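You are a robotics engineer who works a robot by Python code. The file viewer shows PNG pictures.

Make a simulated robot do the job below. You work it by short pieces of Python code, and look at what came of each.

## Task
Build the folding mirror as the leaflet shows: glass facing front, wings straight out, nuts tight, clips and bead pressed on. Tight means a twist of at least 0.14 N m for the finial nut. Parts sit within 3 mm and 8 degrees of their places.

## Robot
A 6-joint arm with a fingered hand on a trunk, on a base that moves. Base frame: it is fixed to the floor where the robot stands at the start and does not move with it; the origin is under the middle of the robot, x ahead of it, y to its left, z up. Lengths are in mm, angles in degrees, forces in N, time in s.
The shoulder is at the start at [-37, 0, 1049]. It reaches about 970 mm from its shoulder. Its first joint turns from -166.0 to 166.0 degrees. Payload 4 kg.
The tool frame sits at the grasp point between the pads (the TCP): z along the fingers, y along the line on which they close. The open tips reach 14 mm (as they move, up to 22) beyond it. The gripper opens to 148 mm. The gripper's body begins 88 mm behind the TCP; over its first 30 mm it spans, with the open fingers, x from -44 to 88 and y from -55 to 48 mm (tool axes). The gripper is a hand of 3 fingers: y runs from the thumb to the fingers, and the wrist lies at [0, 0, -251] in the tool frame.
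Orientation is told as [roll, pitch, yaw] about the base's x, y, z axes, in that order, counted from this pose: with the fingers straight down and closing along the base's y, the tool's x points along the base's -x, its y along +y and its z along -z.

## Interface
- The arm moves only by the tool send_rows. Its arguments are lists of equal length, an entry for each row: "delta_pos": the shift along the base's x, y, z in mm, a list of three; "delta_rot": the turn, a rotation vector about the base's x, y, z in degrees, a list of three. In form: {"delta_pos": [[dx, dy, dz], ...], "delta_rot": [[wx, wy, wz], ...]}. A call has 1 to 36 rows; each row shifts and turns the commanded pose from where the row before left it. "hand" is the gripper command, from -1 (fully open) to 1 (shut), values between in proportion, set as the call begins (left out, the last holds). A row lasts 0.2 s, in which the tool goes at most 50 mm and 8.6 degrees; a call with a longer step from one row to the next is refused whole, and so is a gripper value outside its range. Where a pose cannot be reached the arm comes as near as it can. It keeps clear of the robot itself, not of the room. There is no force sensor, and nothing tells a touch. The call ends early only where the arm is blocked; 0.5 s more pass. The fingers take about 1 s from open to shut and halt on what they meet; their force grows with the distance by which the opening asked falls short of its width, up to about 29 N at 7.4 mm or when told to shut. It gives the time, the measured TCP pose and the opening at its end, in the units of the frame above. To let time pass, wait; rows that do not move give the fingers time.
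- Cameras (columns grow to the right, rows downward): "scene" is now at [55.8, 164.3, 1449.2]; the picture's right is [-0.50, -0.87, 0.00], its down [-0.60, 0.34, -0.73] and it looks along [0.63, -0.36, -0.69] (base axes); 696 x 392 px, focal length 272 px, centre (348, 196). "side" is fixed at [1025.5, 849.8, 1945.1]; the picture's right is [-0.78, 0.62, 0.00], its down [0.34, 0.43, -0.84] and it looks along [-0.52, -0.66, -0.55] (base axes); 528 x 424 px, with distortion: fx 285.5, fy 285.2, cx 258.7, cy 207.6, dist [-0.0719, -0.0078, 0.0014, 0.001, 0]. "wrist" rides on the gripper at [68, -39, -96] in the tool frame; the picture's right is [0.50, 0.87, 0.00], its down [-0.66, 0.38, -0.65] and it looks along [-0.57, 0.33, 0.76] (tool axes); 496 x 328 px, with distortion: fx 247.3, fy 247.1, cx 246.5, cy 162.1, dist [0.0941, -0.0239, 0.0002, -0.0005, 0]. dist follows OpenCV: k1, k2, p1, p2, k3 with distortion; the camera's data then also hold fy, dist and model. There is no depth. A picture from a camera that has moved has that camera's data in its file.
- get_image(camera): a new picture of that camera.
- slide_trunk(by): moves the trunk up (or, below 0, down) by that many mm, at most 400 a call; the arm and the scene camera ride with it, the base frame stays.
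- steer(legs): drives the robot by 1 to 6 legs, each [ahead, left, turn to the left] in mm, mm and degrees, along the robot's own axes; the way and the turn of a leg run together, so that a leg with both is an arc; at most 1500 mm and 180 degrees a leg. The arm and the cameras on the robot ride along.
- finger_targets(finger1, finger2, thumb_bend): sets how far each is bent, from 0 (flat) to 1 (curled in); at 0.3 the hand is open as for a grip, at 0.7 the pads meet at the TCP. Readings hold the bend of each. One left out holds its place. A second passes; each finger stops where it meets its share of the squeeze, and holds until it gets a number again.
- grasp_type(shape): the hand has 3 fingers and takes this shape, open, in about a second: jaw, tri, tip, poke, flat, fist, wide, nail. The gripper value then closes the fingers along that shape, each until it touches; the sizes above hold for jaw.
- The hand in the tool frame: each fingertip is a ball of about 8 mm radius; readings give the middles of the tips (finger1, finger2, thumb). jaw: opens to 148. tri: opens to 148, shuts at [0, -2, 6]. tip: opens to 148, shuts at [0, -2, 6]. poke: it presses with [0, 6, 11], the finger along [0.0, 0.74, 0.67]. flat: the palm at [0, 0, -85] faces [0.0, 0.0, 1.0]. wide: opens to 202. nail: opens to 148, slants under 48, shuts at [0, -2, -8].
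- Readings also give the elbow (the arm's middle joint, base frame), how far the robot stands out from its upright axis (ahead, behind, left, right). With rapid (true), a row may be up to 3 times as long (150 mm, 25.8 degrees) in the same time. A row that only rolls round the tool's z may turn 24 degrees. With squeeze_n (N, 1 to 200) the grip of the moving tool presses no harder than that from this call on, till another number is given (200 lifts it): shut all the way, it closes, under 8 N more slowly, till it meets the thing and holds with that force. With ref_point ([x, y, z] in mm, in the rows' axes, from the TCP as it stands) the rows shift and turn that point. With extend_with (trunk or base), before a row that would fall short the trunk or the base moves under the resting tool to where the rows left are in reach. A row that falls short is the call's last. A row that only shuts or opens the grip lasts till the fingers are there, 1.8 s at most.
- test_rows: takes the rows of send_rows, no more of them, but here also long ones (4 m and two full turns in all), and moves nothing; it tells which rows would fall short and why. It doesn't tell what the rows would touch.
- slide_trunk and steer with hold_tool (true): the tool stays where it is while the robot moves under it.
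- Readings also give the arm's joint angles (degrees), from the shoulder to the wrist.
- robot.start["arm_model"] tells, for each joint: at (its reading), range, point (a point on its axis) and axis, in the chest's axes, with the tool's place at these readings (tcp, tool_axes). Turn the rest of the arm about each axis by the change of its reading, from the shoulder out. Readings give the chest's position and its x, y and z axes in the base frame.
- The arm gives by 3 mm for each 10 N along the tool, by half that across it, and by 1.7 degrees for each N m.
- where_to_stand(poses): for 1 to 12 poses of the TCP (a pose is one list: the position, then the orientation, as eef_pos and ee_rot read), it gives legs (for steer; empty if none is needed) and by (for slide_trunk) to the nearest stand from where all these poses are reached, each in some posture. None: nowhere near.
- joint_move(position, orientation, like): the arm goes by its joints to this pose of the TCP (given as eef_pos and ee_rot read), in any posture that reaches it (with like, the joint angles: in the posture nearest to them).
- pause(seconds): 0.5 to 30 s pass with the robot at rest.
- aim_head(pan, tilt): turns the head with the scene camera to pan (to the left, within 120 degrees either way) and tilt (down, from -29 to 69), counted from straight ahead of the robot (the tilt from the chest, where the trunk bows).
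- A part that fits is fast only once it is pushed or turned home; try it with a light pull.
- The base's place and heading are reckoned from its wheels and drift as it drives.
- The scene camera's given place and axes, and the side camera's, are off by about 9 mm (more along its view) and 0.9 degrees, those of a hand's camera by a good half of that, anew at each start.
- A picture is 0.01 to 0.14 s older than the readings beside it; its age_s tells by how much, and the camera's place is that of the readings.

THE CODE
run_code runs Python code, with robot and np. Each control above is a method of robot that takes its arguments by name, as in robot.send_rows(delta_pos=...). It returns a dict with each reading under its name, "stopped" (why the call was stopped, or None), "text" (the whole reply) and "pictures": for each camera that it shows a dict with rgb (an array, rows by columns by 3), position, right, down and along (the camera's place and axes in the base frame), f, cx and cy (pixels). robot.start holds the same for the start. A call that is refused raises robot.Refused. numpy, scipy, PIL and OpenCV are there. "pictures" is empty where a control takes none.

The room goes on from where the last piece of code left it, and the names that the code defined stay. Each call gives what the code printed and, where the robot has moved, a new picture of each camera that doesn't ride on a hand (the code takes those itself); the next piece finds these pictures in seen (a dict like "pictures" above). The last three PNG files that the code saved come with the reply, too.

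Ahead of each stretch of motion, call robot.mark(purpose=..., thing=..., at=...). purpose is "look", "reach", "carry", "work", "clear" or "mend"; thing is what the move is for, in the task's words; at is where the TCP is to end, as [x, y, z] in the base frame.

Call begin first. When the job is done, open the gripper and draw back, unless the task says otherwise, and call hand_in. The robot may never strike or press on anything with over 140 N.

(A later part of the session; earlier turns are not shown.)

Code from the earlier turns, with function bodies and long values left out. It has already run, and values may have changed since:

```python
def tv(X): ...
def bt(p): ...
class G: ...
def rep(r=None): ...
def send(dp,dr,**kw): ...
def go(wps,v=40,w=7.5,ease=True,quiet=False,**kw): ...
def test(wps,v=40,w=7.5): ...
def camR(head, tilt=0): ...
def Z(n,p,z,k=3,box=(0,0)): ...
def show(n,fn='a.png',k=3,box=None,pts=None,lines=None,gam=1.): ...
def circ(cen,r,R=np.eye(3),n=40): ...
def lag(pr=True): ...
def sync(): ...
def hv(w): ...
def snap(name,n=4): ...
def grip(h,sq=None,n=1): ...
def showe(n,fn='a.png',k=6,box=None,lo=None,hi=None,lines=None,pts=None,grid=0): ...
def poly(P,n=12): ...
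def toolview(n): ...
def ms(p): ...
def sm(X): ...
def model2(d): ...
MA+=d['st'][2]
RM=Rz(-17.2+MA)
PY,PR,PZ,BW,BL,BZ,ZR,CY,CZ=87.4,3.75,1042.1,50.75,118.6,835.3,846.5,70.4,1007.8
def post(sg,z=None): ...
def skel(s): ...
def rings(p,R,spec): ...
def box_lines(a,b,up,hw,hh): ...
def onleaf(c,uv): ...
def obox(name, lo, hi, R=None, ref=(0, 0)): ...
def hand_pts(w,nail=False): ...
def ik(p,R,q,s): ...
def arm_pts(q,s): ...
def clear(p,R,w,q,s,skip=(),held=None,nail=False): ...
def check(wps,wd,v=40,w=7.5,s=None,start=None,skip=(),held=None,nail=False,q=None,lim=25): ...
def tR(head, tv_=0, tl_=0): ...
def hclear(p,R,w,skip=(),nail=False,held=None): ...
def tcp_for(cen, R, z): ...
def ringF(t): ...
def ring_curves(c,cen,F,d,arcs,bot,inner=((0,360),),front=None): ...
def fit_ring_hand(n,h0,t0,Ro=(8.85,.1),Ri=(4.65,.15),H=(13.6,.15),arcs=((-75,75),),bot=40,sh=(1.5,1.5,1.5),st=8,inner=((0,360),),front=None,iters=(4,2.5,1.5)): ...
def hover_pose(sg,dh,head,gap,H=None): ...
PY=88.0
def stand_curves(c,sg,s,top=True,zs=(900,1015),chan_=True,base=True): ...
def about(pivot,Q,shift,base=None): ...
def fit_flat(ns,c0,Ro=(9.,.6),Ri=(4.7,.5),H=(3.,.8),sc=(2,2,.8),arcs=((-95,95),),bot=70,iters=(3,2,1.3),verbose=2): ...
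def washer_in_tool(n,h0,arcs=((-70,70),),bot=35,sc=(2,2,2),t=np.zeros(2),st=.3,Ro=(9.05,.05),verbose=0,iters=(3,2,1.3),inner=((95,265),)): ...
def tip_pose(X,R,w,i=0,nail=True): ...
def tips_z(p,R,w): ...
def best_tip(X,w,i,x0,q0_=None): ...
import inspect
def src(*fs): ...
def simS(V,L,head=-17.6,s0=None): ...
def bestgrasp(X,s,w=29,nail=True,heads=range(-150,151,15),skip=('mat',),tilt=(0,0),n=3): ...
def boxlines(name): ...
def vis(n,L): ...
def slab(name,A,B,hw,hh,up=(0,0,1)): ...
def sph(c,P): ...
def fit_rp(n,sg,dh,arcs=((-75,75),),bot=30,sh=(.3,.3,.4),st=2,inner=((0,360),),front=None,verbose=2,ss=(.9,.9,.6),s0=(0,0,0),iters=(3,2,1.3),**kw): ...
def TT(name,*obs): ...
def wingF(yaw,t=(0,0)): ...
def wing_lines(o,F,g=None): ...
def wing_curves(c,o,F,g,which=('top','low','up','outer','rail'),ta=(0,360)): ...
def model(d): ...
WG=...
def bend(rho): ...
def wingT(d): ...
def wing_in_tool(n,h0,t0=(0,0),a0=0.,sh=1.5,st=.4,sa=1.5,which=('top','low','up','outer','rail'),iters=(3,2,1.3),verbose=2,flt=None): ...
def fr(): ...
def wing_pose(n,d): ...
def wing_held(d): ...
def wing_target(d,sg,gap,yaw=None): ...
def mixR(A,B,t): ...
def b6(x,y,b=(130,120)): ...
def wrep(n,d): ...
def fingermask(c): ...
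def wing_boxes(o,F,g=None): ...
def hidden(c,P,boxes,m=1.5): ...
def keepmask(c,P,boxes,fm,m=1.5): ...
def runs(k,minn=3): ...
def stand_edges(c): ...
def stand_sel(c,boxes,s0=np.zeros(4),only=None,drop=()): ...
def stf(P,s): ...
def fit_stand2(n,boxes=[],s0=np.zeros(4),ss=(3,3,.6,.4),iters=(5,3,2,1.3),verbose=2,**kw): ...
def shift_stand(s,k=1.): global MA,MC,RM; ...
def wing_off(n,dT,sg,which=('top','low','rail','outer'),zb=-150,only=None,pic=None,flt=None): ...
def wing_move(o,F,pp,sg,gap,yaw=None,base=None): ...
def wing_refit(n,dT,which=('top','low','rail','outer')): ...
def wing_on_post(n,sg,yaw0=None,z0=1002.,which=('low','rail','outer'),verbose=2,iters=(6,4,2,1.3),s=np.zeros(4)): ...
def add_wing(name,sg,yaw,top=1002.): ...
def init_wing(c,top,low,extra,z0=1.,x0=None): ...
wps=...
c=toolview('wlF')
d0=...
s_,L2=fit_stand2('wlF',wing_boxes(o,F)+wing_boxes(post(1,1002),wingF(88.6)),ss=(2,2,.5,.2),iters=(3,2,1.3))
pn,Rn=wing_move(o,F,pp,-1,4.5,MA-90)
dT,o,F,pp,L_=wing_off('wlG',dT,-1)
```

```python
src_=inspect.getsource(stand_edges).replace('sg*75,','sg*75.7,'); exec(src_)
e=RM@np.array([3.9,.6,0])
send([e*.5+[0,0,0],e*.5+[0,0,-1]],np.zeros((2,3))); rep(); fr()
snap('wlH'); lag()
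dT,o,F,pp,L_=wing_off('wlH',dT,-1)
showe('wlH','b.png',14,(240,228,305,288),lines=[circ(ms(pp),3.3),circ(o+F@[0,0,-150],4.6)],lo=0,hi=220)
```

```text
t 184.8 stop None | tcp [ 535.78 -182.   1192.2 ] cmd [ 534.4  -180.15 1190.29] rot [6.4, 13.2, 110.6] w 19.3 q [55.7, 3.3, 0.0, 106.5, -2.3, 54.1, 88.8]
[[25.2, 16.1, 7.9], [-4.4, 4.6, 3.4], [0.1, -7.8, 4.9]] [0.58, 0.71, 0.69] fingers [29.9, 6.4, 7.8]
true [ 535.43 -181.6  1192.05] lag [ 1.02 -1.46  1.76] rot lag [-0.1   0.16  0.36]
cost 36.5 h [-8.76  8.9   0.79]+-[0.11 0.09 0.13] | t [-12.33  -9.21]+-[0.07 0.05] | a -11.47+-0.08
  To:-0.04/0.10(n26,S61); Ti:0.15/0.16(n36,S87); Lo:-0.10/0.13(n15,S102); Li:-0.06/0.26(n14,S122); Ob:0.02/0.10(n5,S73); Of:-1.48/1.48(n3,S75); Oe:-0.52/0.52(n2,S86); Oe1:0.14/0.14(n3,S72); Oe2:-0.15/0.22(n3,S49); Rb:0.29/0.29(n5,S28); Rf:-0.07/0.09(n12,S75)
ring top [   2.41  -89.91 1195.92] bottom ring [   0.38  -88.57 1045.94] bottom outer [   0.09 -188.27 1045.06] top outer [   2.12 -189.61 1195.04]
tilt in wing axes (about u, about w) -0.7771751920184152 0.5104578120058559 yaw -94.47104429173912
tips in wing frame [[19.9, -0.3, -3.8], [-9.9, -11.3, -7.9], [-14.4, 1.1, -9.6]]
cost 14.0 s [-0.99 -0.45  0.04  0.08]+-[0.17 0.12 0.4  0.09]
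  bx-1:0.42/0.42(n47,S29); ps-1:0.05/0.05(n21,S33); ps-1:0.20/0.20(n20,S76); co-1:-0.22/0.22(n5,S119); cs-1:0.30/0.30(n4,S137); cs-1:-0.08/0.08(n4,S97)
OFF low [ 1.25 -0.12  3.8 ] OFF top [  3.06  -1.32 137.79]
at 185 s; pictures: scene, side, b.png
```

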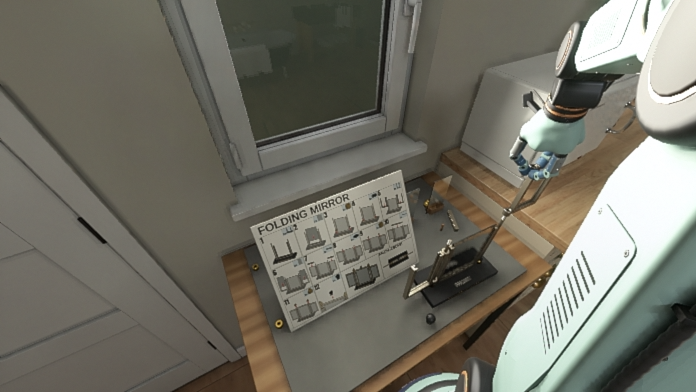

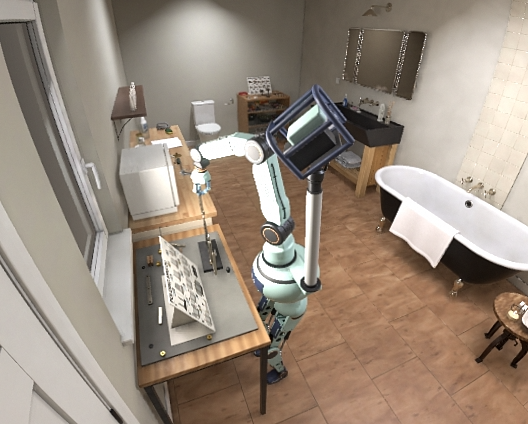

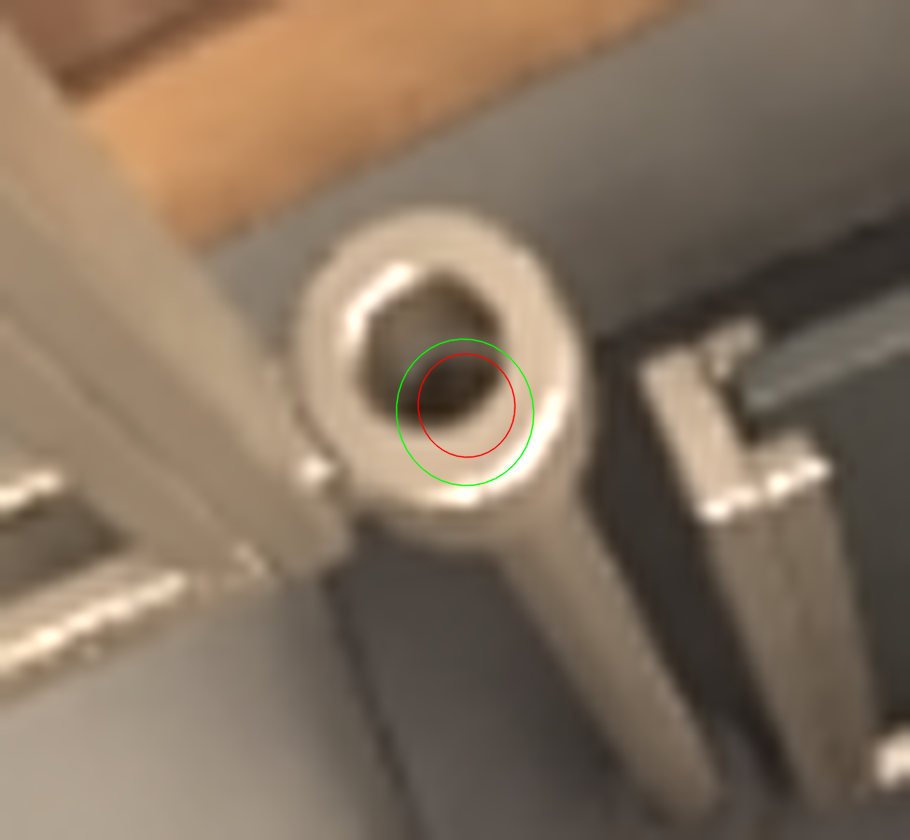

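```python
e=RM@np.array([-1.1,.1,0])
send([e+[0,0,-1.2],[0,0,-1.6]],np.zeros((2,3))); rep(); fr()
snap('wlI'); lag()
dT,o,F,pp,L_=wing_off('wlI',dT,-1)
showe('wlI','b.png',14,(240,228,305,288),lines=[circ(ms(pp),3.3),circ(o+F@[0,0,-150],4.6)],lo=0,hi=220)
```

```text
t 185.6 stop None | tcp [ 533.93 -181.11 1188.5 ] cmd [ 533.32 -179.96 1187.49] rot [6.4, 13.2, 110.6] w 19.3 q [55.8, 3.2, 0.0, 107.2, -2.2, 53.5, 88.7]
[[25.2, 16.1, 7.9], [-4.4, 4.6, 3.4], [0.1, -7.8, 4.9]] [0.58, 0.71, 0.69] fingers [29.9, 6.4, 7.8]
true [ 533.23 -180.66 1188.86] lag [-0.08 -0.69  1.37] rot lag [-0.04  0.08  0.34]
cost 24.7 h [-8.83  8.88  0.84]+-[0.11 0.09 0.13] | t [-12.3   -9.41]+-[0.07 0.05] | a -11.49+-0.08
  To:-0.03/0.18(n27,S72); Ti:0.17/0.17(n36,S89); Lo:-0.01/0.08(n15,S100); Li:0.12/0.20(n14,S124); Ob:-0.05/0.10(n5,S80); Oe:-0.44/0.44(n3,S84); Oe1:0.29/0.29(n3,S71); Oe2:-0.36/0.36(n3,S55); Rb:0.11/0.14(n6,S30); Rf:-0.06/0.14(n12,S74)
ring top [   0.22  -89.14 1192.78] bottom ring [  -2.16  -87.51 1042.81] bottom outer [  -2.56 -187.2  1041.73] top outer [  -0.18 -188.83 1191.71]
tilt in wing axes (about u, about w) -0.9111255099970478 0.6184824420370727 yaw -94.53643507044167
tips in wing frame [[19.9, -0.4, -3.9], [-9.9, -11.4, -8.0], [-14.3, 1.0, -9.6]]
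cost 13.4 s [-1.35 -0.2   0.05  0.06]+-[0.16 0.12 0.4  0.09]
  bx-1:0.30/0.30(n51,S30); ps-1:-0.01/0.02(n23,S37); ps-1:0.32/0.32(n21,S77); co-1:-0.23/0.23(n5,S122); cs-1:0.21/0.21(n4,S131); cs-1:-0.10/0.10(n4,S104)
OFF low [-0.89  0.69  0.66] OFF top [  1.23  -0.77 134.64]
at 186 s; pictures: scene, side, b.png
```

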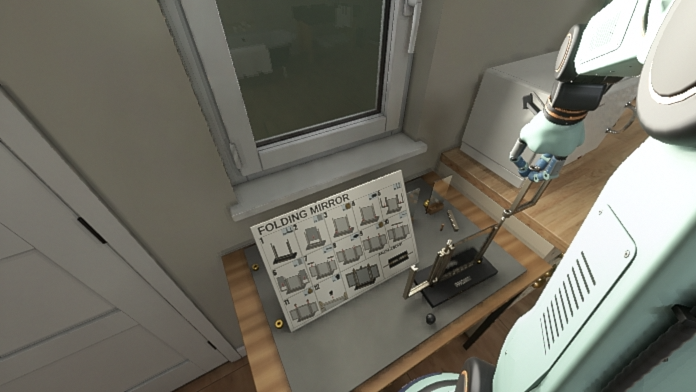

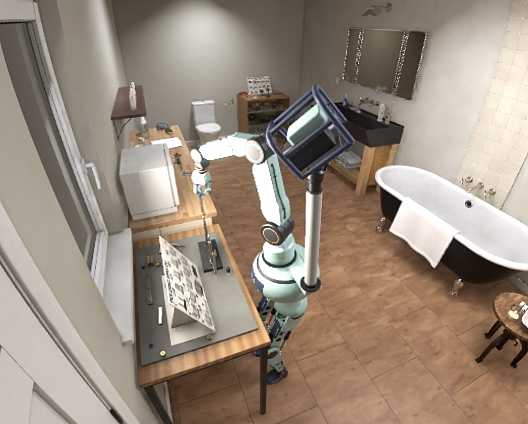

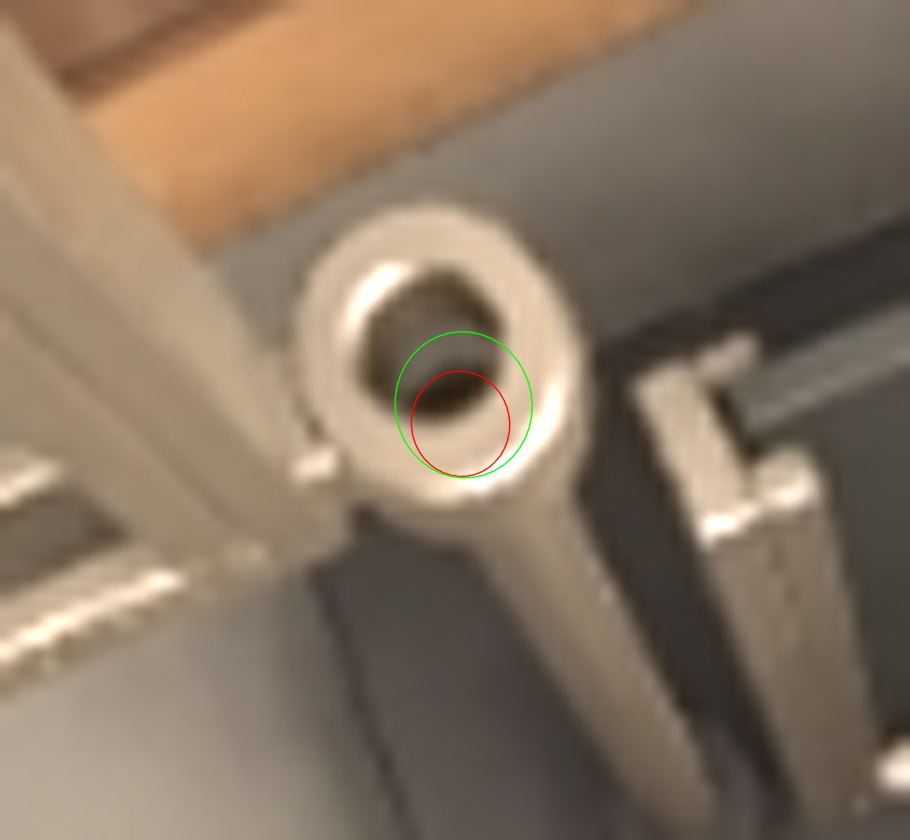

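```python
e=RM@np.array([.55,-.45,0])
send([e+[0,0,-.7],[0,0,-1.3],[0,0,-1.5],[0,0,-1.5]],np.zeros((4,3))); rep(); fr()
snap('wlJ'); lag()
dT=wing_refit('wlJ',dT)
dT,o,F,pp,L_=wing_off('wlJ',dT,-1)
showe('wlJ','b.png',14,(240,228,305,288),lines=[circ(ms(pp),3.3),circ(o+F@[0,0,-150],4.6)],lo=0,hi=220)
```

```text
t 186.7 stop None | tcp [ 533.63 -180.79 1183.7 ] cmd [ 533.83 -180.45 1182.49] rot [6.4, 13.2, 110.6] w 19.3 q [55.7, 3.6, 0.0, 107.6, -2.3, 52.8, 88.8]
[[25.2, 16.1, 7.9], [-4.4, 4.6, 3.4], [0.1, -7.8, 4.9]] [0.58, 0.71, 0.69] fingers [29.9, 6.4, 7.8]
true [ 534.02 -180.93 1183.54] lag [ 0.19 -0.48  1.06] rot lag [-0.12  0.15  0.33]
cost 24.3 h [-8.83  8.89  0.82]+-[0.11 0.09 0.13] | t [-12.26  -9.48]+-[0.07 0.05] | a -11.5+-0.08
  To:0.03/0.14(n26,S71); Ti:0.18/0.21(n36,S87); Lo:-0.04/0.12(n15,S104); Li:0.11/0.24(n14,S119); Ob:-0.07/0.07(n5,S77); Oe:-0.41/0.41(n3,S81); Oe1:0.31/0.31(n3,S68); Oe2:-0.34/0.37(n3,S58); Rb:0.11/0.13(n6,S29); Rf:-0.04/0.08(n12,S74)
ring top [   1.03  -89.35 1187.46] bottom ring [  -1.71  -87.98 1037.5 ] bottom outer [  -2.16 -187.68 1036.59] top outer [   0.57 -189.05 1186.56]
tilt in wing axes (about u, about w) -1.047809073551208 0.5185483065456037 yaw -94.56724600786117
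tips in wing frame [[19.9, -0.4, -3.9], [-9.9, -11.4, -8.0], [-14.4, 1.0, -9.6]]
cost 17.6 s [-1.46  0.    0.05  0.07]+-[0.17 0.13 0.4  0.09]
  bx-1:0.33/0.33(n46,S28); ps-1:0.03/0.04(n21,S33); ps-1:0.41/0.41(n20,S67); co-1:-0.28/0.28(n5,S118); cs-1:0.29/0.29(n4,S148); cs-1:-0.09/0.09(n4,S105)
OFF low [-0.35  0.02 -4.65] OFF top [  2.09  -1.21 129.32]
at 187 s; pictures: scene, side, b.png
```

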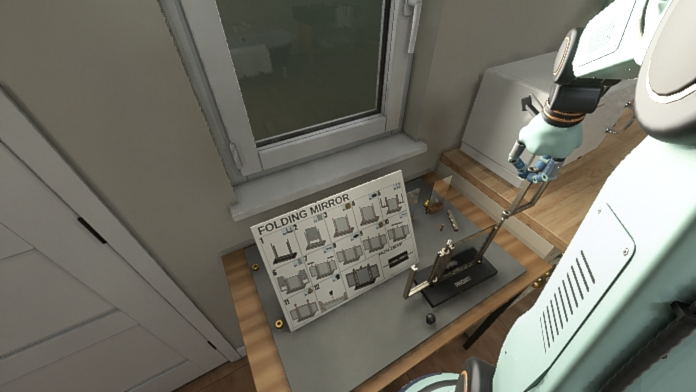

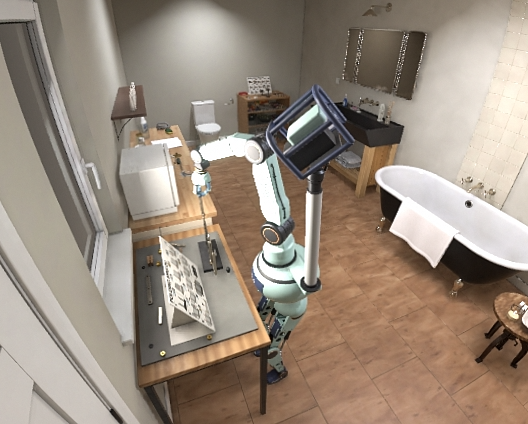

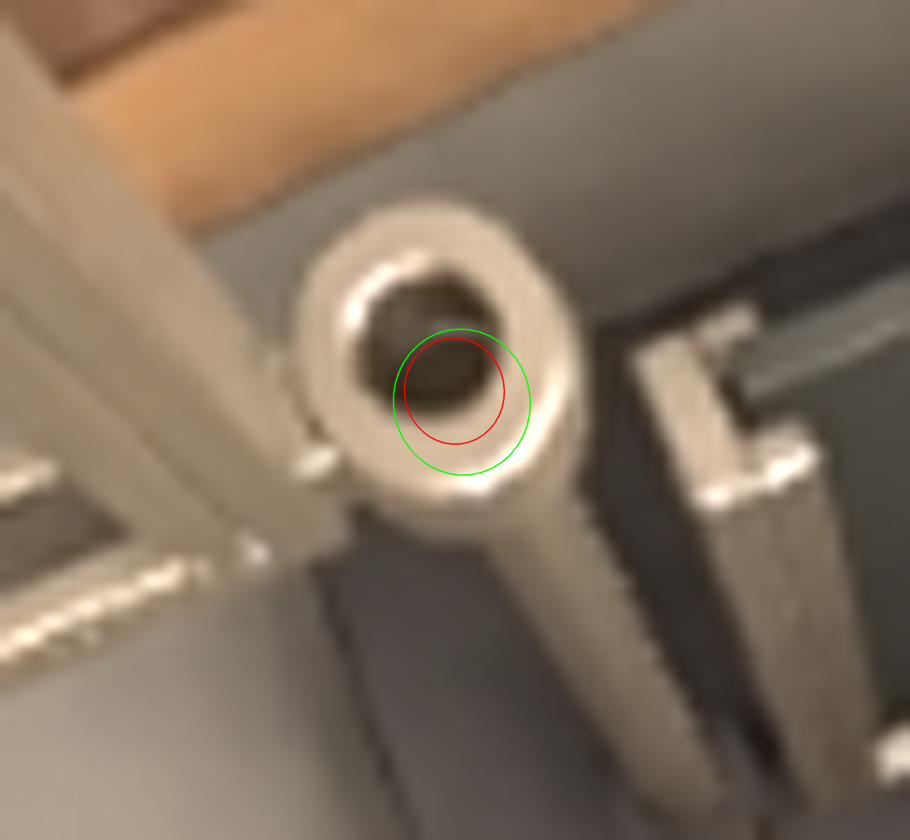

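```python
pn,Rn=wing_move(o,F,pp,-1,-128.5,MA-90); print(sm(pn)-sm(G.p))
wps=[(G.p+[0,0,-14],None,4),((G.p+pn)/2,mixR(G.R,Rn,.6),12),(pn,Rn,12)]
go(wps); fr()
snap('wlK'); lag()
dT=wing_refit('wlK',dT,which=('top','rail','outer'))
dT,o,F,pp,L_=wing_off('wlK',dT,-1,which=('top','rail','outer'))
showe('wlK','b.png',6,(170,140,340,300),lines=L_+[circ(ms(pp),3.3),circ(o+F@[0,0,-16],4.6)],lo=0,hi=255)
```

```text
[  -2.34    1.28 -124.02]
t 190.2 stop None | tcp [ 533.36 -178.57 1058.3 ] cmd [ 531.59 -179.   1058.46] rot [5.6, 14.2, 110.4] w 19.4 q [55.0, 11.6, 0.0, 120.2, -2.5, 31.1, 90.5]
[[25.2, 16.1, 7.9], [-4.4, 4.6, 3.4], [0.1, -7.8, 4.9]] [0.58, 0.71, 0.69] fingers [29.9, 6.4, 7.8]
true [ 532.67 -179.37 1058.66] lag [ 1.08 -0.37  0.2 ] rot lag [ 0.19 -0.09  0.09]
cost 22.3 h [-8.45  9.03  0.02]+-[0.44 0.1  0.61] | t [-11.51  -9.43]+-[0.35 0.16] | a -11.13+-0.23
  To:-0.15/0.22(n27,S75); Ti:0.09/0.21(n36,S89); Ob:-0.01/0.10(n5,S81); Of:-1.36/1.36(n3,S73); Oe1:-0.05/0.05(n3,S65); Oe2:-0.04/0.04(n3,S79); Rb:0.15/0.16(n8,S36); Rf:-0.09/0.09(n12,S83)
ring top [  -0.86  -88.09 1061.93] bottom ring [ -0.77 -89.12 911.93] bottom outer [  -0.64 -188.82  912.62] top outer [  -0.74 -187.79 1062.62]
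tilt in wing axes (about u, about w) 0.036032441874989815 -0.3942268051967853 yaw -94.2324091497824
tips in wing frame [[19.7, -0.1, -3.3], [-10.3, -11.0, -7.1], [-14.7, 1.5, -8.6]]
cost 17.9 s [-0.1  -0.5  -0.03 -0.02]+-[0.2  0.08 0.39 0.1 ]
  bx-1:0.58/0.58(n3,S28); ps-1:-0.06/0.10(n16,S38); ps-1:0.43/0.44(n14,S58); co-1:-0.17/0.17(n5,S99); cs-1:0.06/0.06(n4,S165)
OFF low [  -0.64   -0.62 -130.13] OFF top [-0.73  0.3   3.86]
at 190 s; pictures: scene, side, b.png
```

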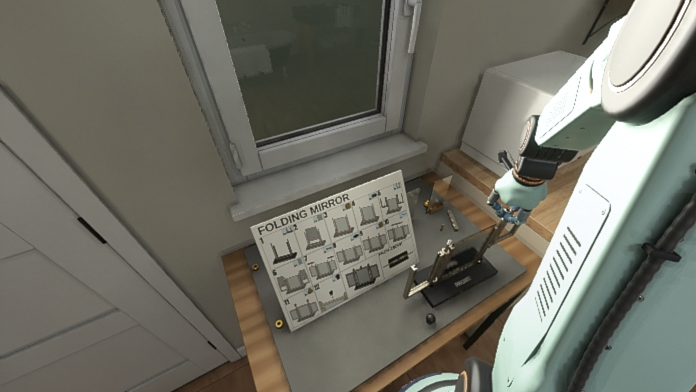

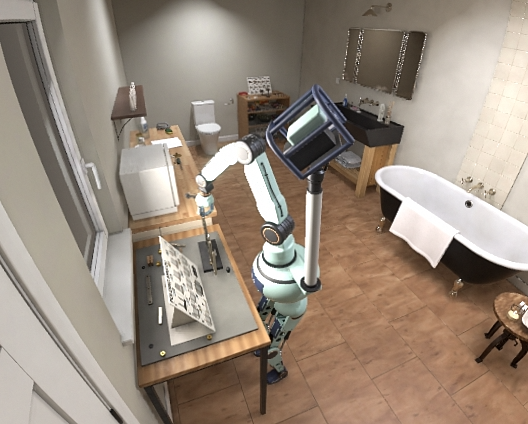

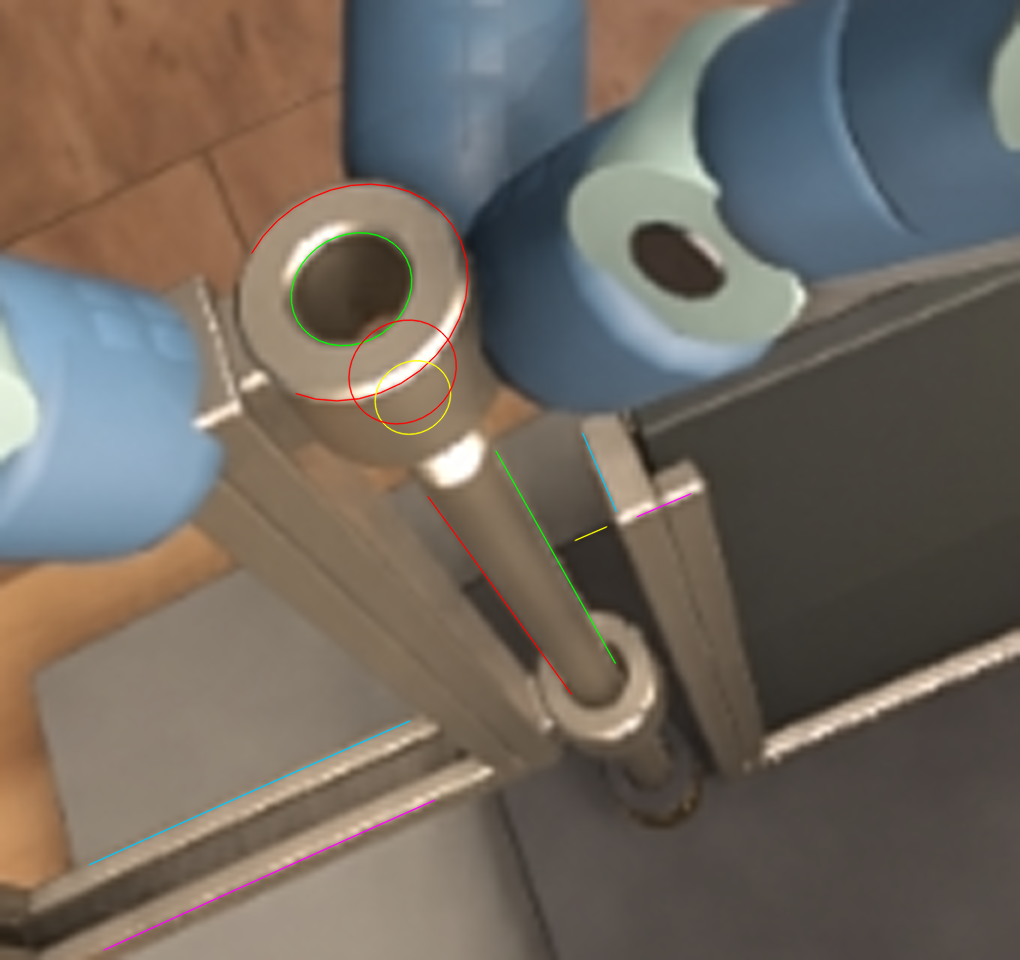

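```python
e=RM@np.array([.4,-.2,0])
send([e+[0,0,-1.5],[0,0,-2],[0,0,-2],[0,0,-2.5]],np.zeros((4,3))); rep(); fr()
snap('wlL'); lag()
dT,o,F,pp,L_=wing_off('wlL',dT,-1,which=('top','rail','outer'))
showe('wlL','b.png',6,(170,140,340,300),lines=L_+[circ(ms(pp),3.3),circ(o+F@[0,0,-16],4.6)],lo=0,hi=255)
```

```text
t 191.2 stop None | tcp [ 531.97 -178.47 1050.7 ] cmd [ 531.97 -179.23 1050.46] rot [5.6, 14.2, 110.4] w 19.3 q [55.0, 12.4, 0.0, 120.7, -2.6, 29.8, 90.6]
[[25.2, 16.1, 7.9], [-4.4, 4.6, 3.4], [0.1, -7.8, 4.9]] [0.58, 0.71, 0.69] fingers [29.9, 6.4, 7.8]
true [ 532.12 -178.53 1051.08] lag [0.14 0.7  0.62] rot lag [ 0.18 -0.06  0.07]
cost 18.9 h [-8.29  9.02 -0.12]+-[0.43 0.09 0.6 ] | t [-11.53  -9.28]+-[0.34 0.16] | a -11.09+-0.23
  To:-0.08/0.17(n27,S83); Ti:0.05/0.17(n36,S92); Ob:-0.01/0.06(n5,S78); Of:-1.48/1.48(n3,S67); Oe1:-0.02/0.12(n3,S74); Oe2:-0.04/0.15(n3,S91); Rb:0.10/0.17(n9,S38); Rf:-0.11/0.11(n12,S89)
ring top [  -1.6   -87.28 1054.18] bottom ring [ -1.22 -88.42 904.19] bottom outer [  -1.04 -188.12  904.95] top outer [  -1.42 -186.98 1054.94]
tilt in wing axes (about u, about w) 0.14484288318322833 -0.43655458025898763 yaw -94.1977205228846
tips in wing frame [[19.7, -0.0, -3.2], [-10.3, -10.8, -6.9], [-14.7, 1.6, -8.4]]
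cost 21.3 s [-0.45  0.32 -0.01 -0.02]+-[0.2  0.07 0.39 0.1 ]
  bx-1:0.72/0.72(n3,S27); ps-1:0.01/0.11(n18,S39); ps-1:0.51/0.58(n17,S50); co-1:-0.06/0.11(n4,S97); cs-1:0.11/0.13(n4,S160)
OFF low [  -0.75   -0.75 -137.9 ] OFF top [-1.09  0.27 -3.9 ]
at 191 s; pictures: scene, side, b.png
```

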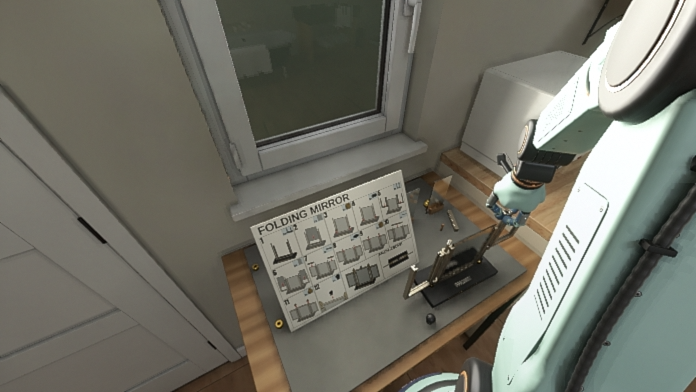

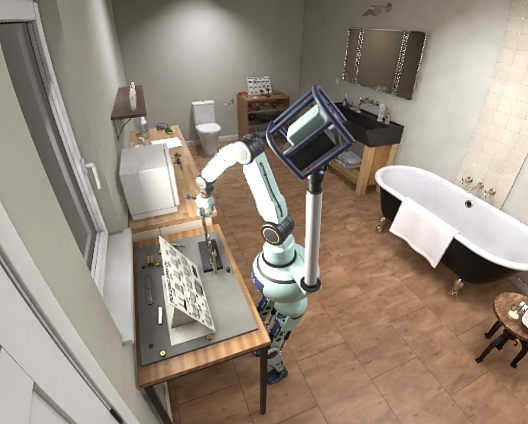

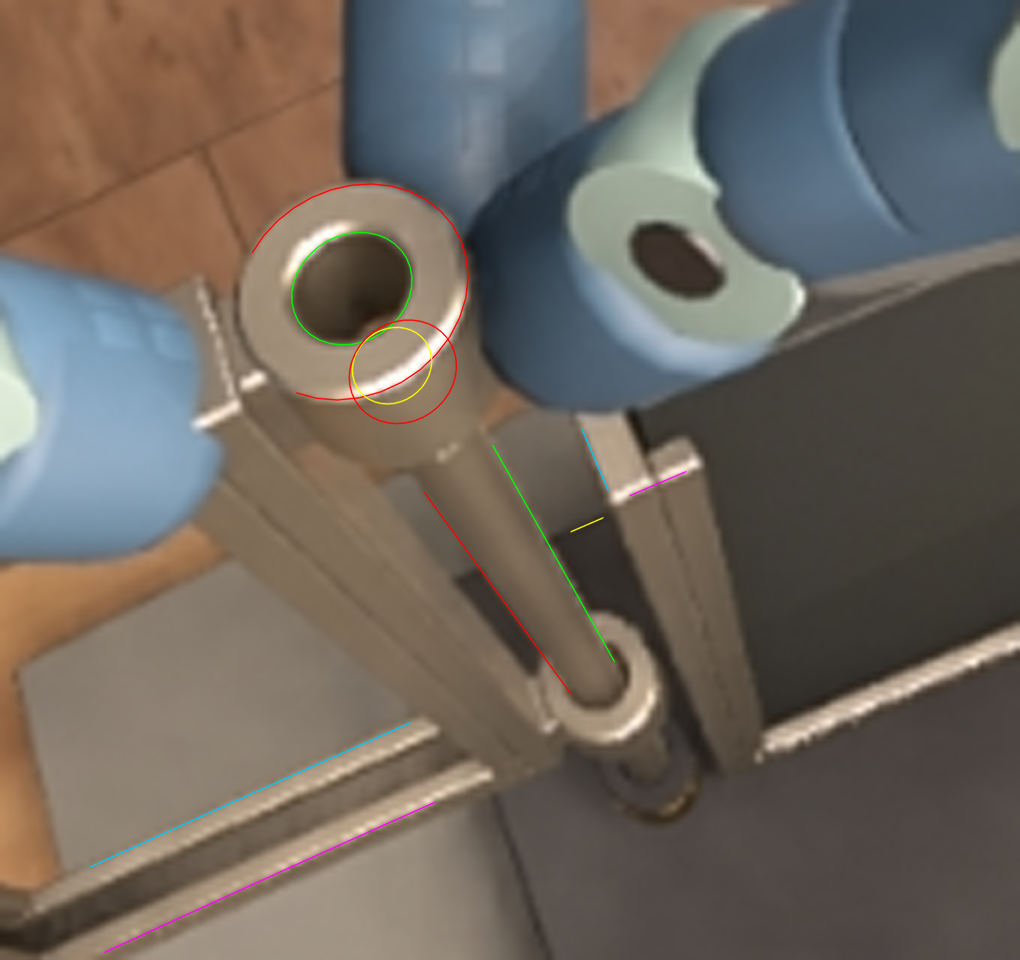

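```python
e=RM@np.array([.5,-.2,0])
send([e+[0,0,-2.5],[0,0,-4],[0,0,-4],[0,0,-2.5]],np.zeros((4,3))); rep(); fr()
snap('wlM')
dT,o,F,pp,L_=wing_off('wlM',dT,-1,which=('top','rail','outer'))
if sm(o)[2]<1044:
    robot.mark(purpose='clear',thing='wing frame',at=(G.p+[0,0,50]).round(0).tolist())
    grip(hv(74),None,1); fr()
snap('wlN'); lag()
show('wlN','a.png',3,lines=vis('wlN',wing_lines(post(-1,1002),wingF(MA-90))))
```

```text
t 192.3 stop None | tcp [ 532.62 -178.9  1037.8 ] cmd [ 532.46 -179.47 1037.46] rot [5.6, 14.2, 110.4] w 19.3 q [54.9, 14.0, 0.0, 121.2, -2.9, 27.8, 91.1]
[[25.2, 16.1, 7.9], [-4.4, 4.6, 3.4], [-0.5, -7.0, 4.7]] [0.58, 0.71, 0.69] fingers [29.9, 6.4, 7.0]
cost 26.0 h [-8.09  9.15 -0.17]+-[0.38 0.1  0.55] | t [-11.57  -9.61]+-[0.3  0.15] | a -10.86+-0.2
  To:-0.09/0.15(n27,S66); Ti:0.01/0.09(n32,S76); Ob:0.07/0.07(n5,S76); Of:-1.41/1.41(n3,S71); Oe:-0.18/0.48(n2,S49); Oe1:0.09/0.09(n3,S66); Oe2:0.10/0.10(n3,S65); Rb:0.13/0.15(n11,S40); Rf:-0.07/0.08(n12,S72)
ring top [  -1.45  -87.99 1040.79] bottom ring [ -1.94 -88.69 890.79] bottom outer [  -1.39 -188.39  891.26] top outer [  -0.9  -187.68 1041.26]
tilt in wing axes (about u, about w) -0.19104018158370778 -0.26941048071657253 yaw -93.98699787449685
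tips in wing frame [[19.6, 0.2, -3.0], [-10.4, -10.5, -6.9], [-14.7, 0.9, -8.3]]
cost 31.9 s [-0.89  0.62 -0.21  0.  ]+-[0.21 0.1  0.39 0.1 ]
  bx-1:0.67/0.67(n3,S37); pt-1:0.82/0.82(n6,S90); ps-1:-0.14/0.14(n17,S37); ps-1:0.26/0.32(n17,S55); cs-1:-0.03/0.07(n4,S150)
OFF low [  -1.06   -1.31 -151.09] OFF top [ -0.62  -0.68 -17.1 ]
t 193.9 stop None | tcp [ 532.49 -179.15 1037.9 ] cmd [ 532.46 -179.47 1037.46] rot [5.7, 14.3, 110.4] w 74.4 q [54.9, 13.9, 0.0, 121.3, -3.0, 27.7, 91.1]
[[39.7, 23.0, 6.0], [-39.2, 21.8, 5.5], [-0.1, -45.4, 5.7]] [0.49, 0.5, 0.5]
[[39.7, 23.0, 6.0], [-39.2, 21.8, 5.5], [-0.1, -45.4, 5.7]] [0.49, 0.5, 0.5] jaw [45.9, 44.9, 45.4]
true [ 533.07 -179.48 1037.96] lag [ 0.61 -0.01  0.5 ] rot lag [ 0.02 -0.08  0.05]
at 194 s; pictures: scene, side, a.png
```

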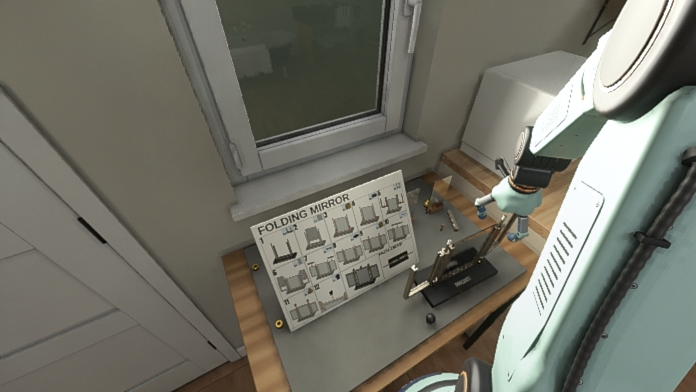

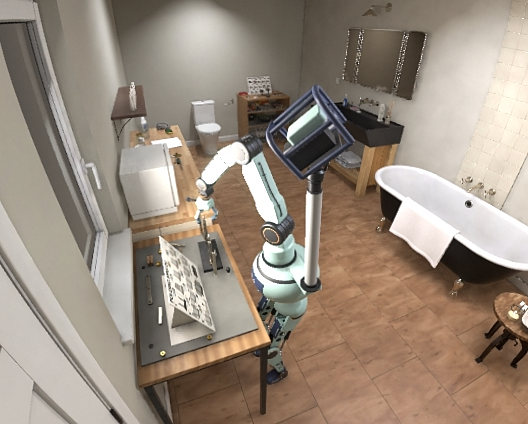

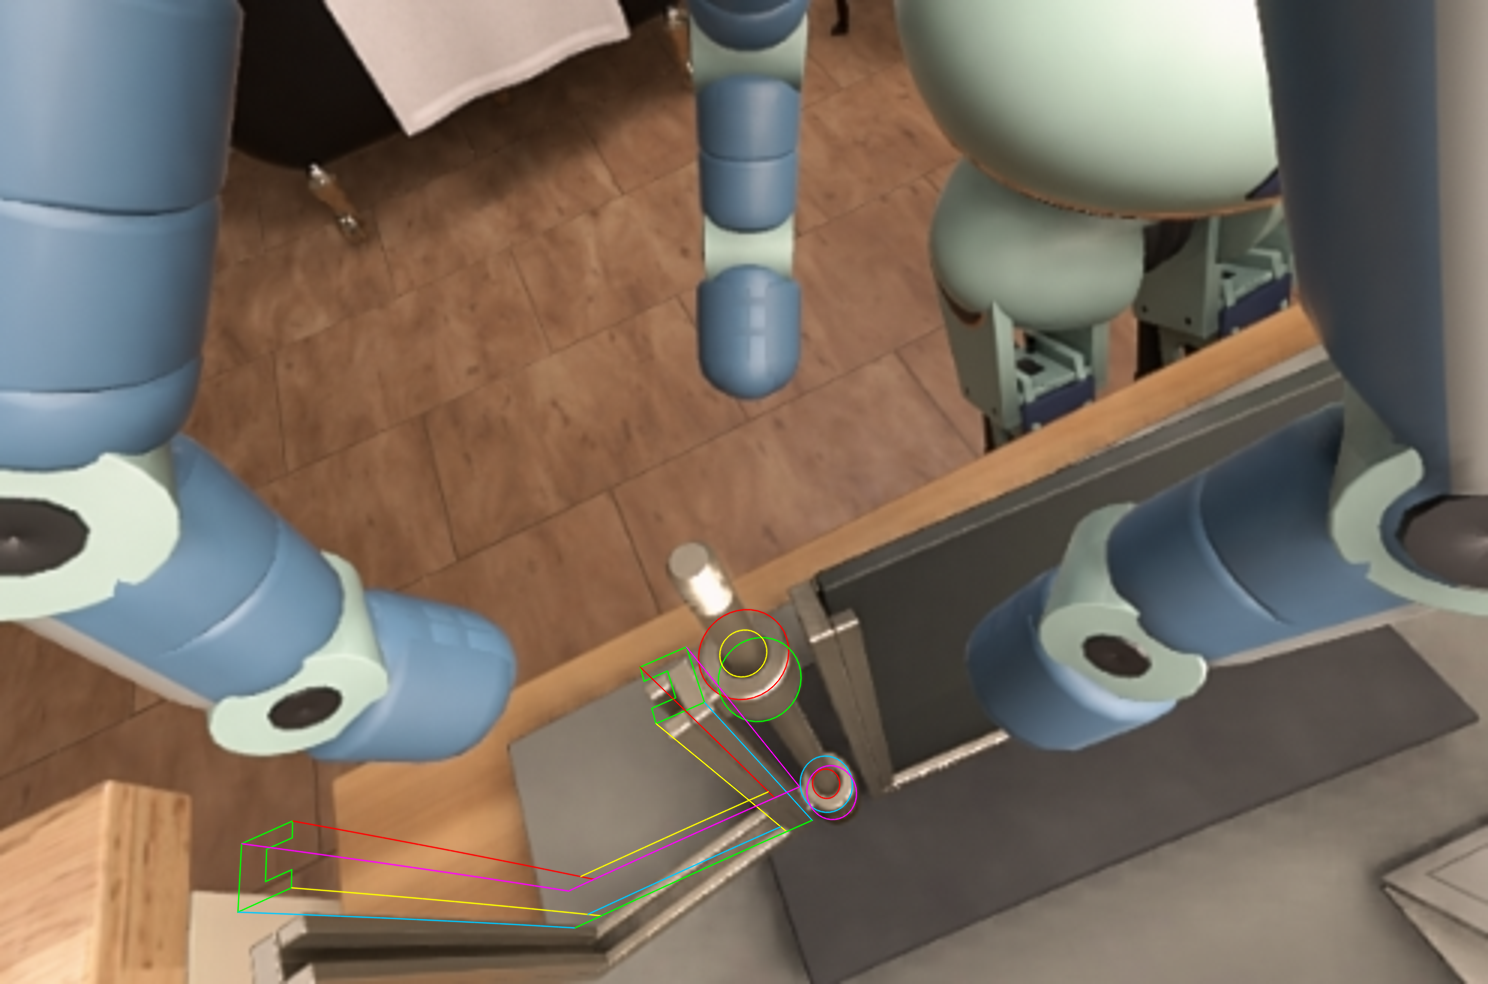

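```python
s_,L2=fit_stand2('wlN',wing_boxes(post(-1,1002),wingF(MA-80)),ss=(1.5,1.5,.5,.3),iters=(3,2,1.3))
dR,L_=wing_on_post('wlN',-1,MA-80.5,1001.5,s=s_,which=('top','low','up','rail','outer'))
add_wing('wR',-1,dR['yaw'])
showe('wlN','a.png',5,(70,160,310,328),lines=L_+L2,lo=0,hi=255)
show('wrA','b.png',3); 
for nm,a,b in [('g1 TL',(368,483),(394,173)),('g1 TR',(677,532),(588,169))]:
    TT(nm,('wrA',a),('w3J',b))
TT('g2 TL',('wrA',(937,580)),('rearA',(855,718))); TT('g2 TR',('w3J',(917,161)),('rearA',(1084,535)))
print(Z('wrA',(858,823),813),Z('wrA',(486,708),813))
```

```text
cost 55.5 s [-0.45  0.45 -1.2  -0.03]+-[0.31 0.06 0.36 0.21]
  by1:-1.27/1.27(n8,S66); by-1:0.13/0.18(n9,S30); pt-1:0.41/0.41(n9,S56); ps-1:0.02/0.19(n3,S32); ps-1:-0.11/0.11(n12,S38); ps-1:-0.19/0.40(n4,S27); ps-1:0.27/0.30(n12,S58); co-1:0.21/0.29(n5,S42); cs-1:-0.09/0.09(n4,S149)
cost 41.2 xy [ 0.13 -0.26]+-[0.09 0.08] | z 1001.29+-0.2 | yaw -83.97+-0.08 | t [0.19 0.04]+-[0.08 0.05]
  To:-0.02/0.27(n23,S37); Ti:-0.36/0.36(n27,S81); Lo:-0.05/0.17(n13,S125); Li:-0.16/0.32(n13,S105); Ub:0.05/0.13(n5,S46); Uf:0.08/0.08(n5,S138); Ue1:0.00/0.06(n3,S58); Ue2:-0.12/0.13(n3,S50); Ob:-0.23/0.25(n5,S48); Oe:0.19/0.85(n2,S42); Oe2:-0.09/0.12(n3,S77); Rb:-0.09/0.18(n11,S73); Rf:0.13/0.13(n12,S124)
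yaw off 10.33734524220749
g1 TL [781.64 -61.93 965.33] [0.4, 0.4]
g1 TR [ 781.42 -140.63  965.98] [0.3, 0.3]
g2 TL [ 769.11 -185.84  977.71] [13.7, 13.7]
g2 TR [ 777.82 -280.33  965.83] [0.3, 0.3]
[ 776.42 -202.06  813.  ] [790.9  -47.57 813.  ]
at 194 s; pictures: a.png, b.png
```

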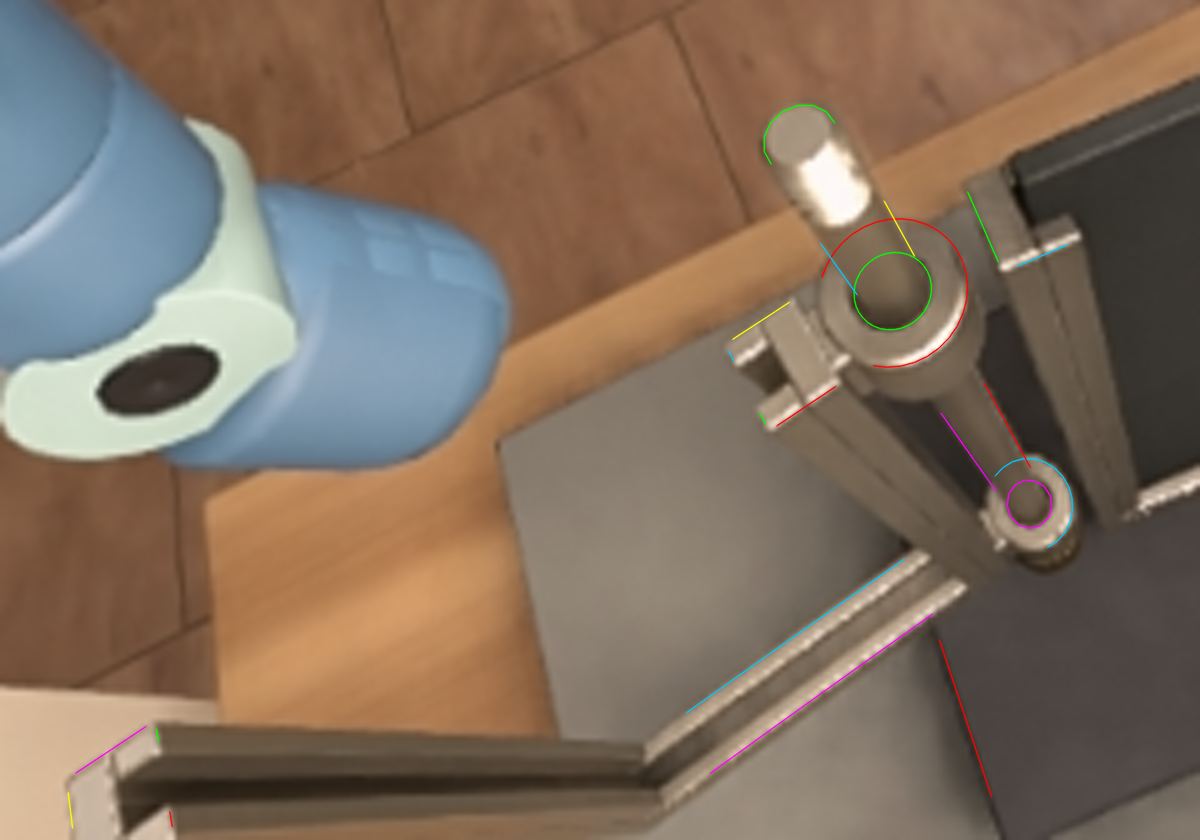

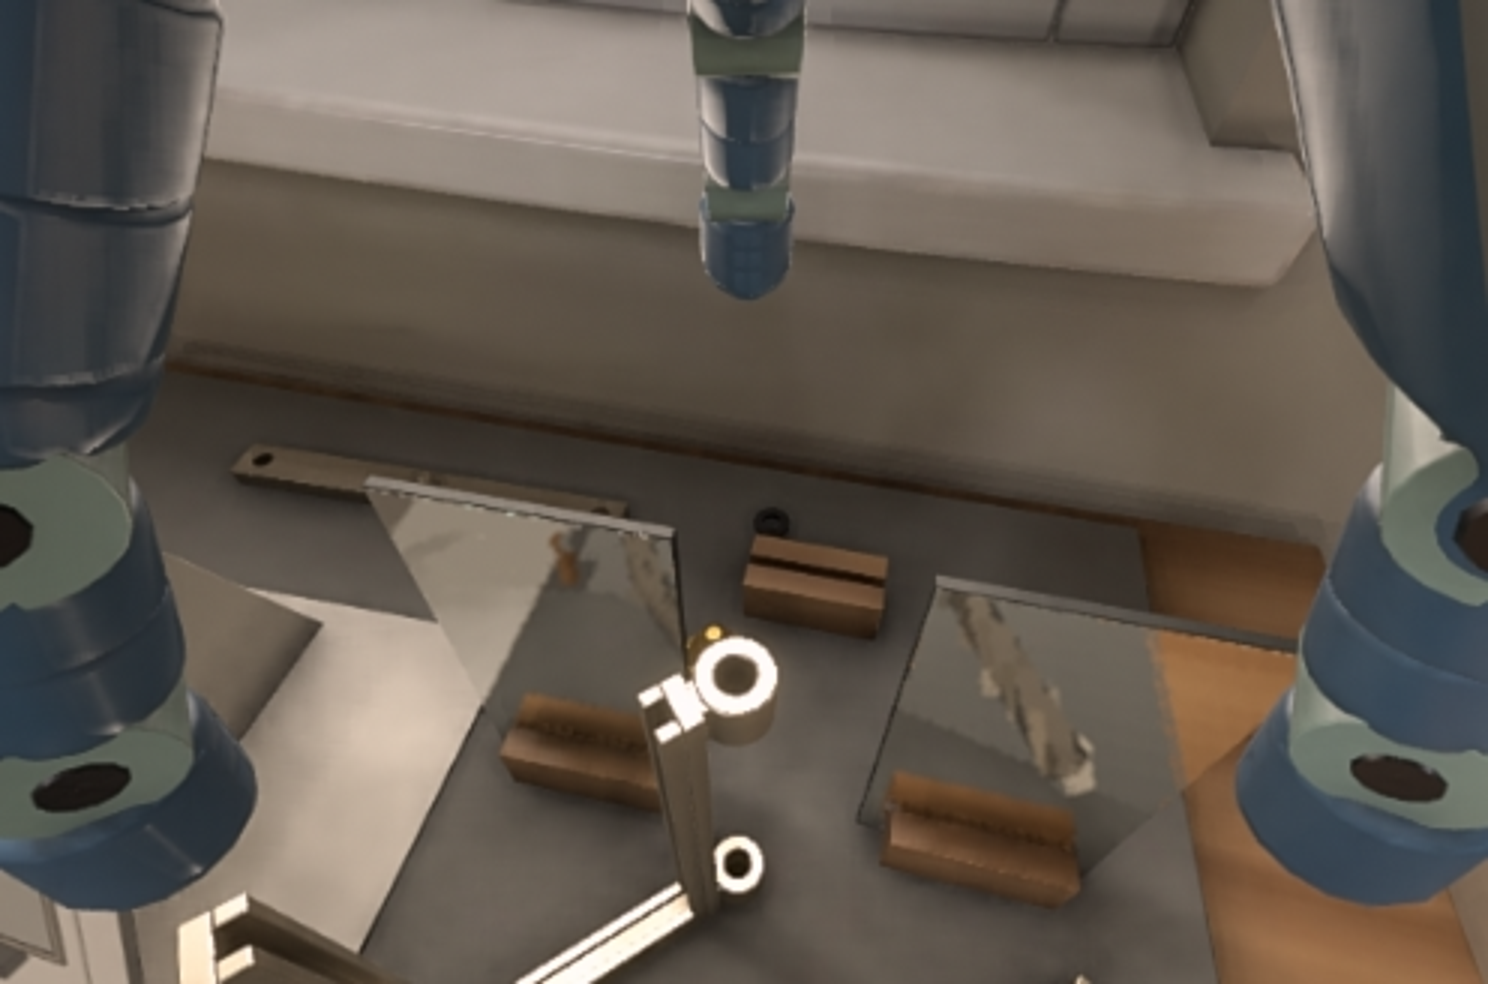

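```python
sync(); p0=tv(G.p); Rg=camR(119.1); R0_=G.R.copy()
wps=[(bt((p0[0]+3,p0[1],1072)),mixR(R0_,Rg,.1),20),(bt((660,-215,1065)),mixR(R0_,Rg,.6)),(bt((777,-241,1008)),Rg,35)]
q=check(wps,74,lim=40); test(wps+[(bt((777,-241,945)),Rg)])
print(clear(bt((777,-241,945)),Rg,30,ik(bt((777,-241,945)),Rg,q,G.s)[0],G.s,skip=('g2',))[:4])
for X,hd in [((781,-107,945),119),((542,-246,1140),126),((542,-246,990),116),((552,38,1140),119),((552,38,990),116)]:
    q,e=ik(bt(X),camR(hd),[40,20,0,100,0,60,140],G.s); print(X,q.round(0),round(e,1),clear(bt(X),camR(hd),20,q,G.s,skip=('g1','wL','wR'))[:2])
```

```text
true [ 533.07 -179.48 1037.96] lag [ 0.61 -0.01  0.5 ] rot lag [ 0.02 -0.08  0.05]
   post-1:14.7 finger@[577.0, -191.0, 1070.0]; mirror:15.9 finger@[533.0, -179.0, 1038.0]; wR:32.7 finger@[533.0, -179.0, 1038.0]; g2:33.4 finger@[777.0, -241.0, 1008.0]
   q end [ 42.  53.   0.  52.   3.  71. 137.]
12 every row is in reach
fingertips at the last pose, as now bent (base frame): [[636.0, -491.0, 939.0], [662.0, -416.0, 939.0], [713.0, -474.0, 939.0]]
[(53.1, 'g1', 'finger'), (93.7, 'fin2', 'finger'), (95.4, 'sill', 'finger'), (95.7, 'stand2', 'finger')]
(781, -107, 945) [ 32.  44.   0.  81.   3.  51. 146.] 0.0 [(9.4, 'leaf', 'body-100'), (50.1, 'g2', 'finger')]
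(542, -246, 1140) [ 62.  23.   0.  87.   4.  68. 111.] 0.0 [(89.9, 'post-1', 'finger'), (118.8, 'mirror', 'finger')]
(542, -246, 990) [ 60.  33.   0.  97.   5.  48. 120.] 0.0 [(3.4, 'post-1', 'finger'), (20.4, 'mirror', 'finger')]
(552, 38, 1140) [ 34.  -8.   0. 126.   3.  58. 145.] 0.0 [(88.5, 'post1', 'finger'), (117.1, 'mirror', 'finger')]
(552, 38, 990) [ 33.   9.   0. 137.   5.  30. 147.] 0.0 [(11.5, 'post1', 'finger'), (22.6, 'mirror', 'finger')]
at 194 s; pictures: scene, side
```

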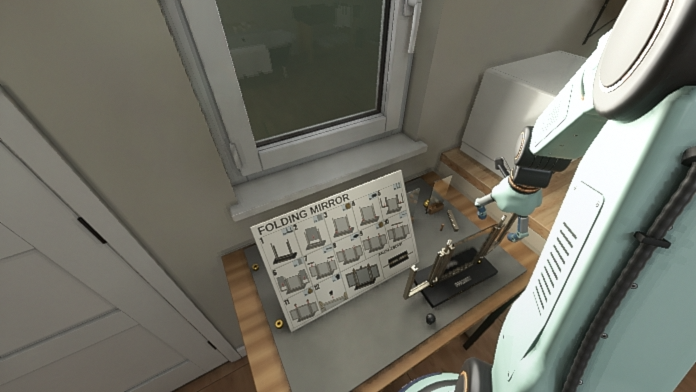

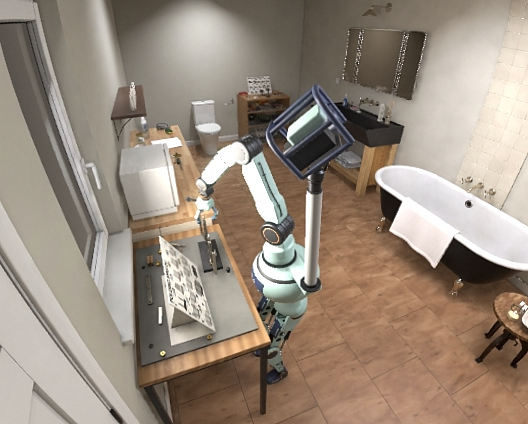

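```python
robot.mark(purpose='reach',thing='wing glass',at=bt((776,-241,946)).round(0).tolist())
go(wps,hand=hv(50),squeeze_n=18); fr()
snap('g2A'); lag()
PW=dict(W=78.7,H=149.,T=3.8)
def pane_lines(o,F,g=None):
    g=g or PW; P=lambda a,b,c_: o+F@np.array([a*g['W']/2,b*g['T']/2,-c_*g['H']]); L=[]
    for b in(1,-1): L.append(poly([P(-1,b,0),P(1,b,0),P(1,b,1),P(-1,b,1),P(-1,b,0)],20))
    return L
show('g2A','a.png',3,lines=vis('g2A',pane_lines(bt((778.4,-241.2,965.7)),wingF(-90.9))))
```

```text
t 196.6 stop None | tcp [ 775.53 -240.94 1007.8 ] cmd [ 777. -241. 1008.] rot [0.1, -0.1, 72.4] w 48.7 q [42.5, 53.5, 0.0, 52.0, 3.3, 71.2, 136.9]
[[27.8, 16.2, 5.9], [-27.8, 16.2, 6.6], [-0.4, -32.3, 6.5]] [0.57, 0.57, 0.57] jaw [32.2, 32.2, 32.3]
true [ 776.28 -240.59 1008.27] lag [-0.72  0.41  0.27] rot lag [0.08 0.07 0.29]
at 197 s; pictures: scene, side, a.png
```

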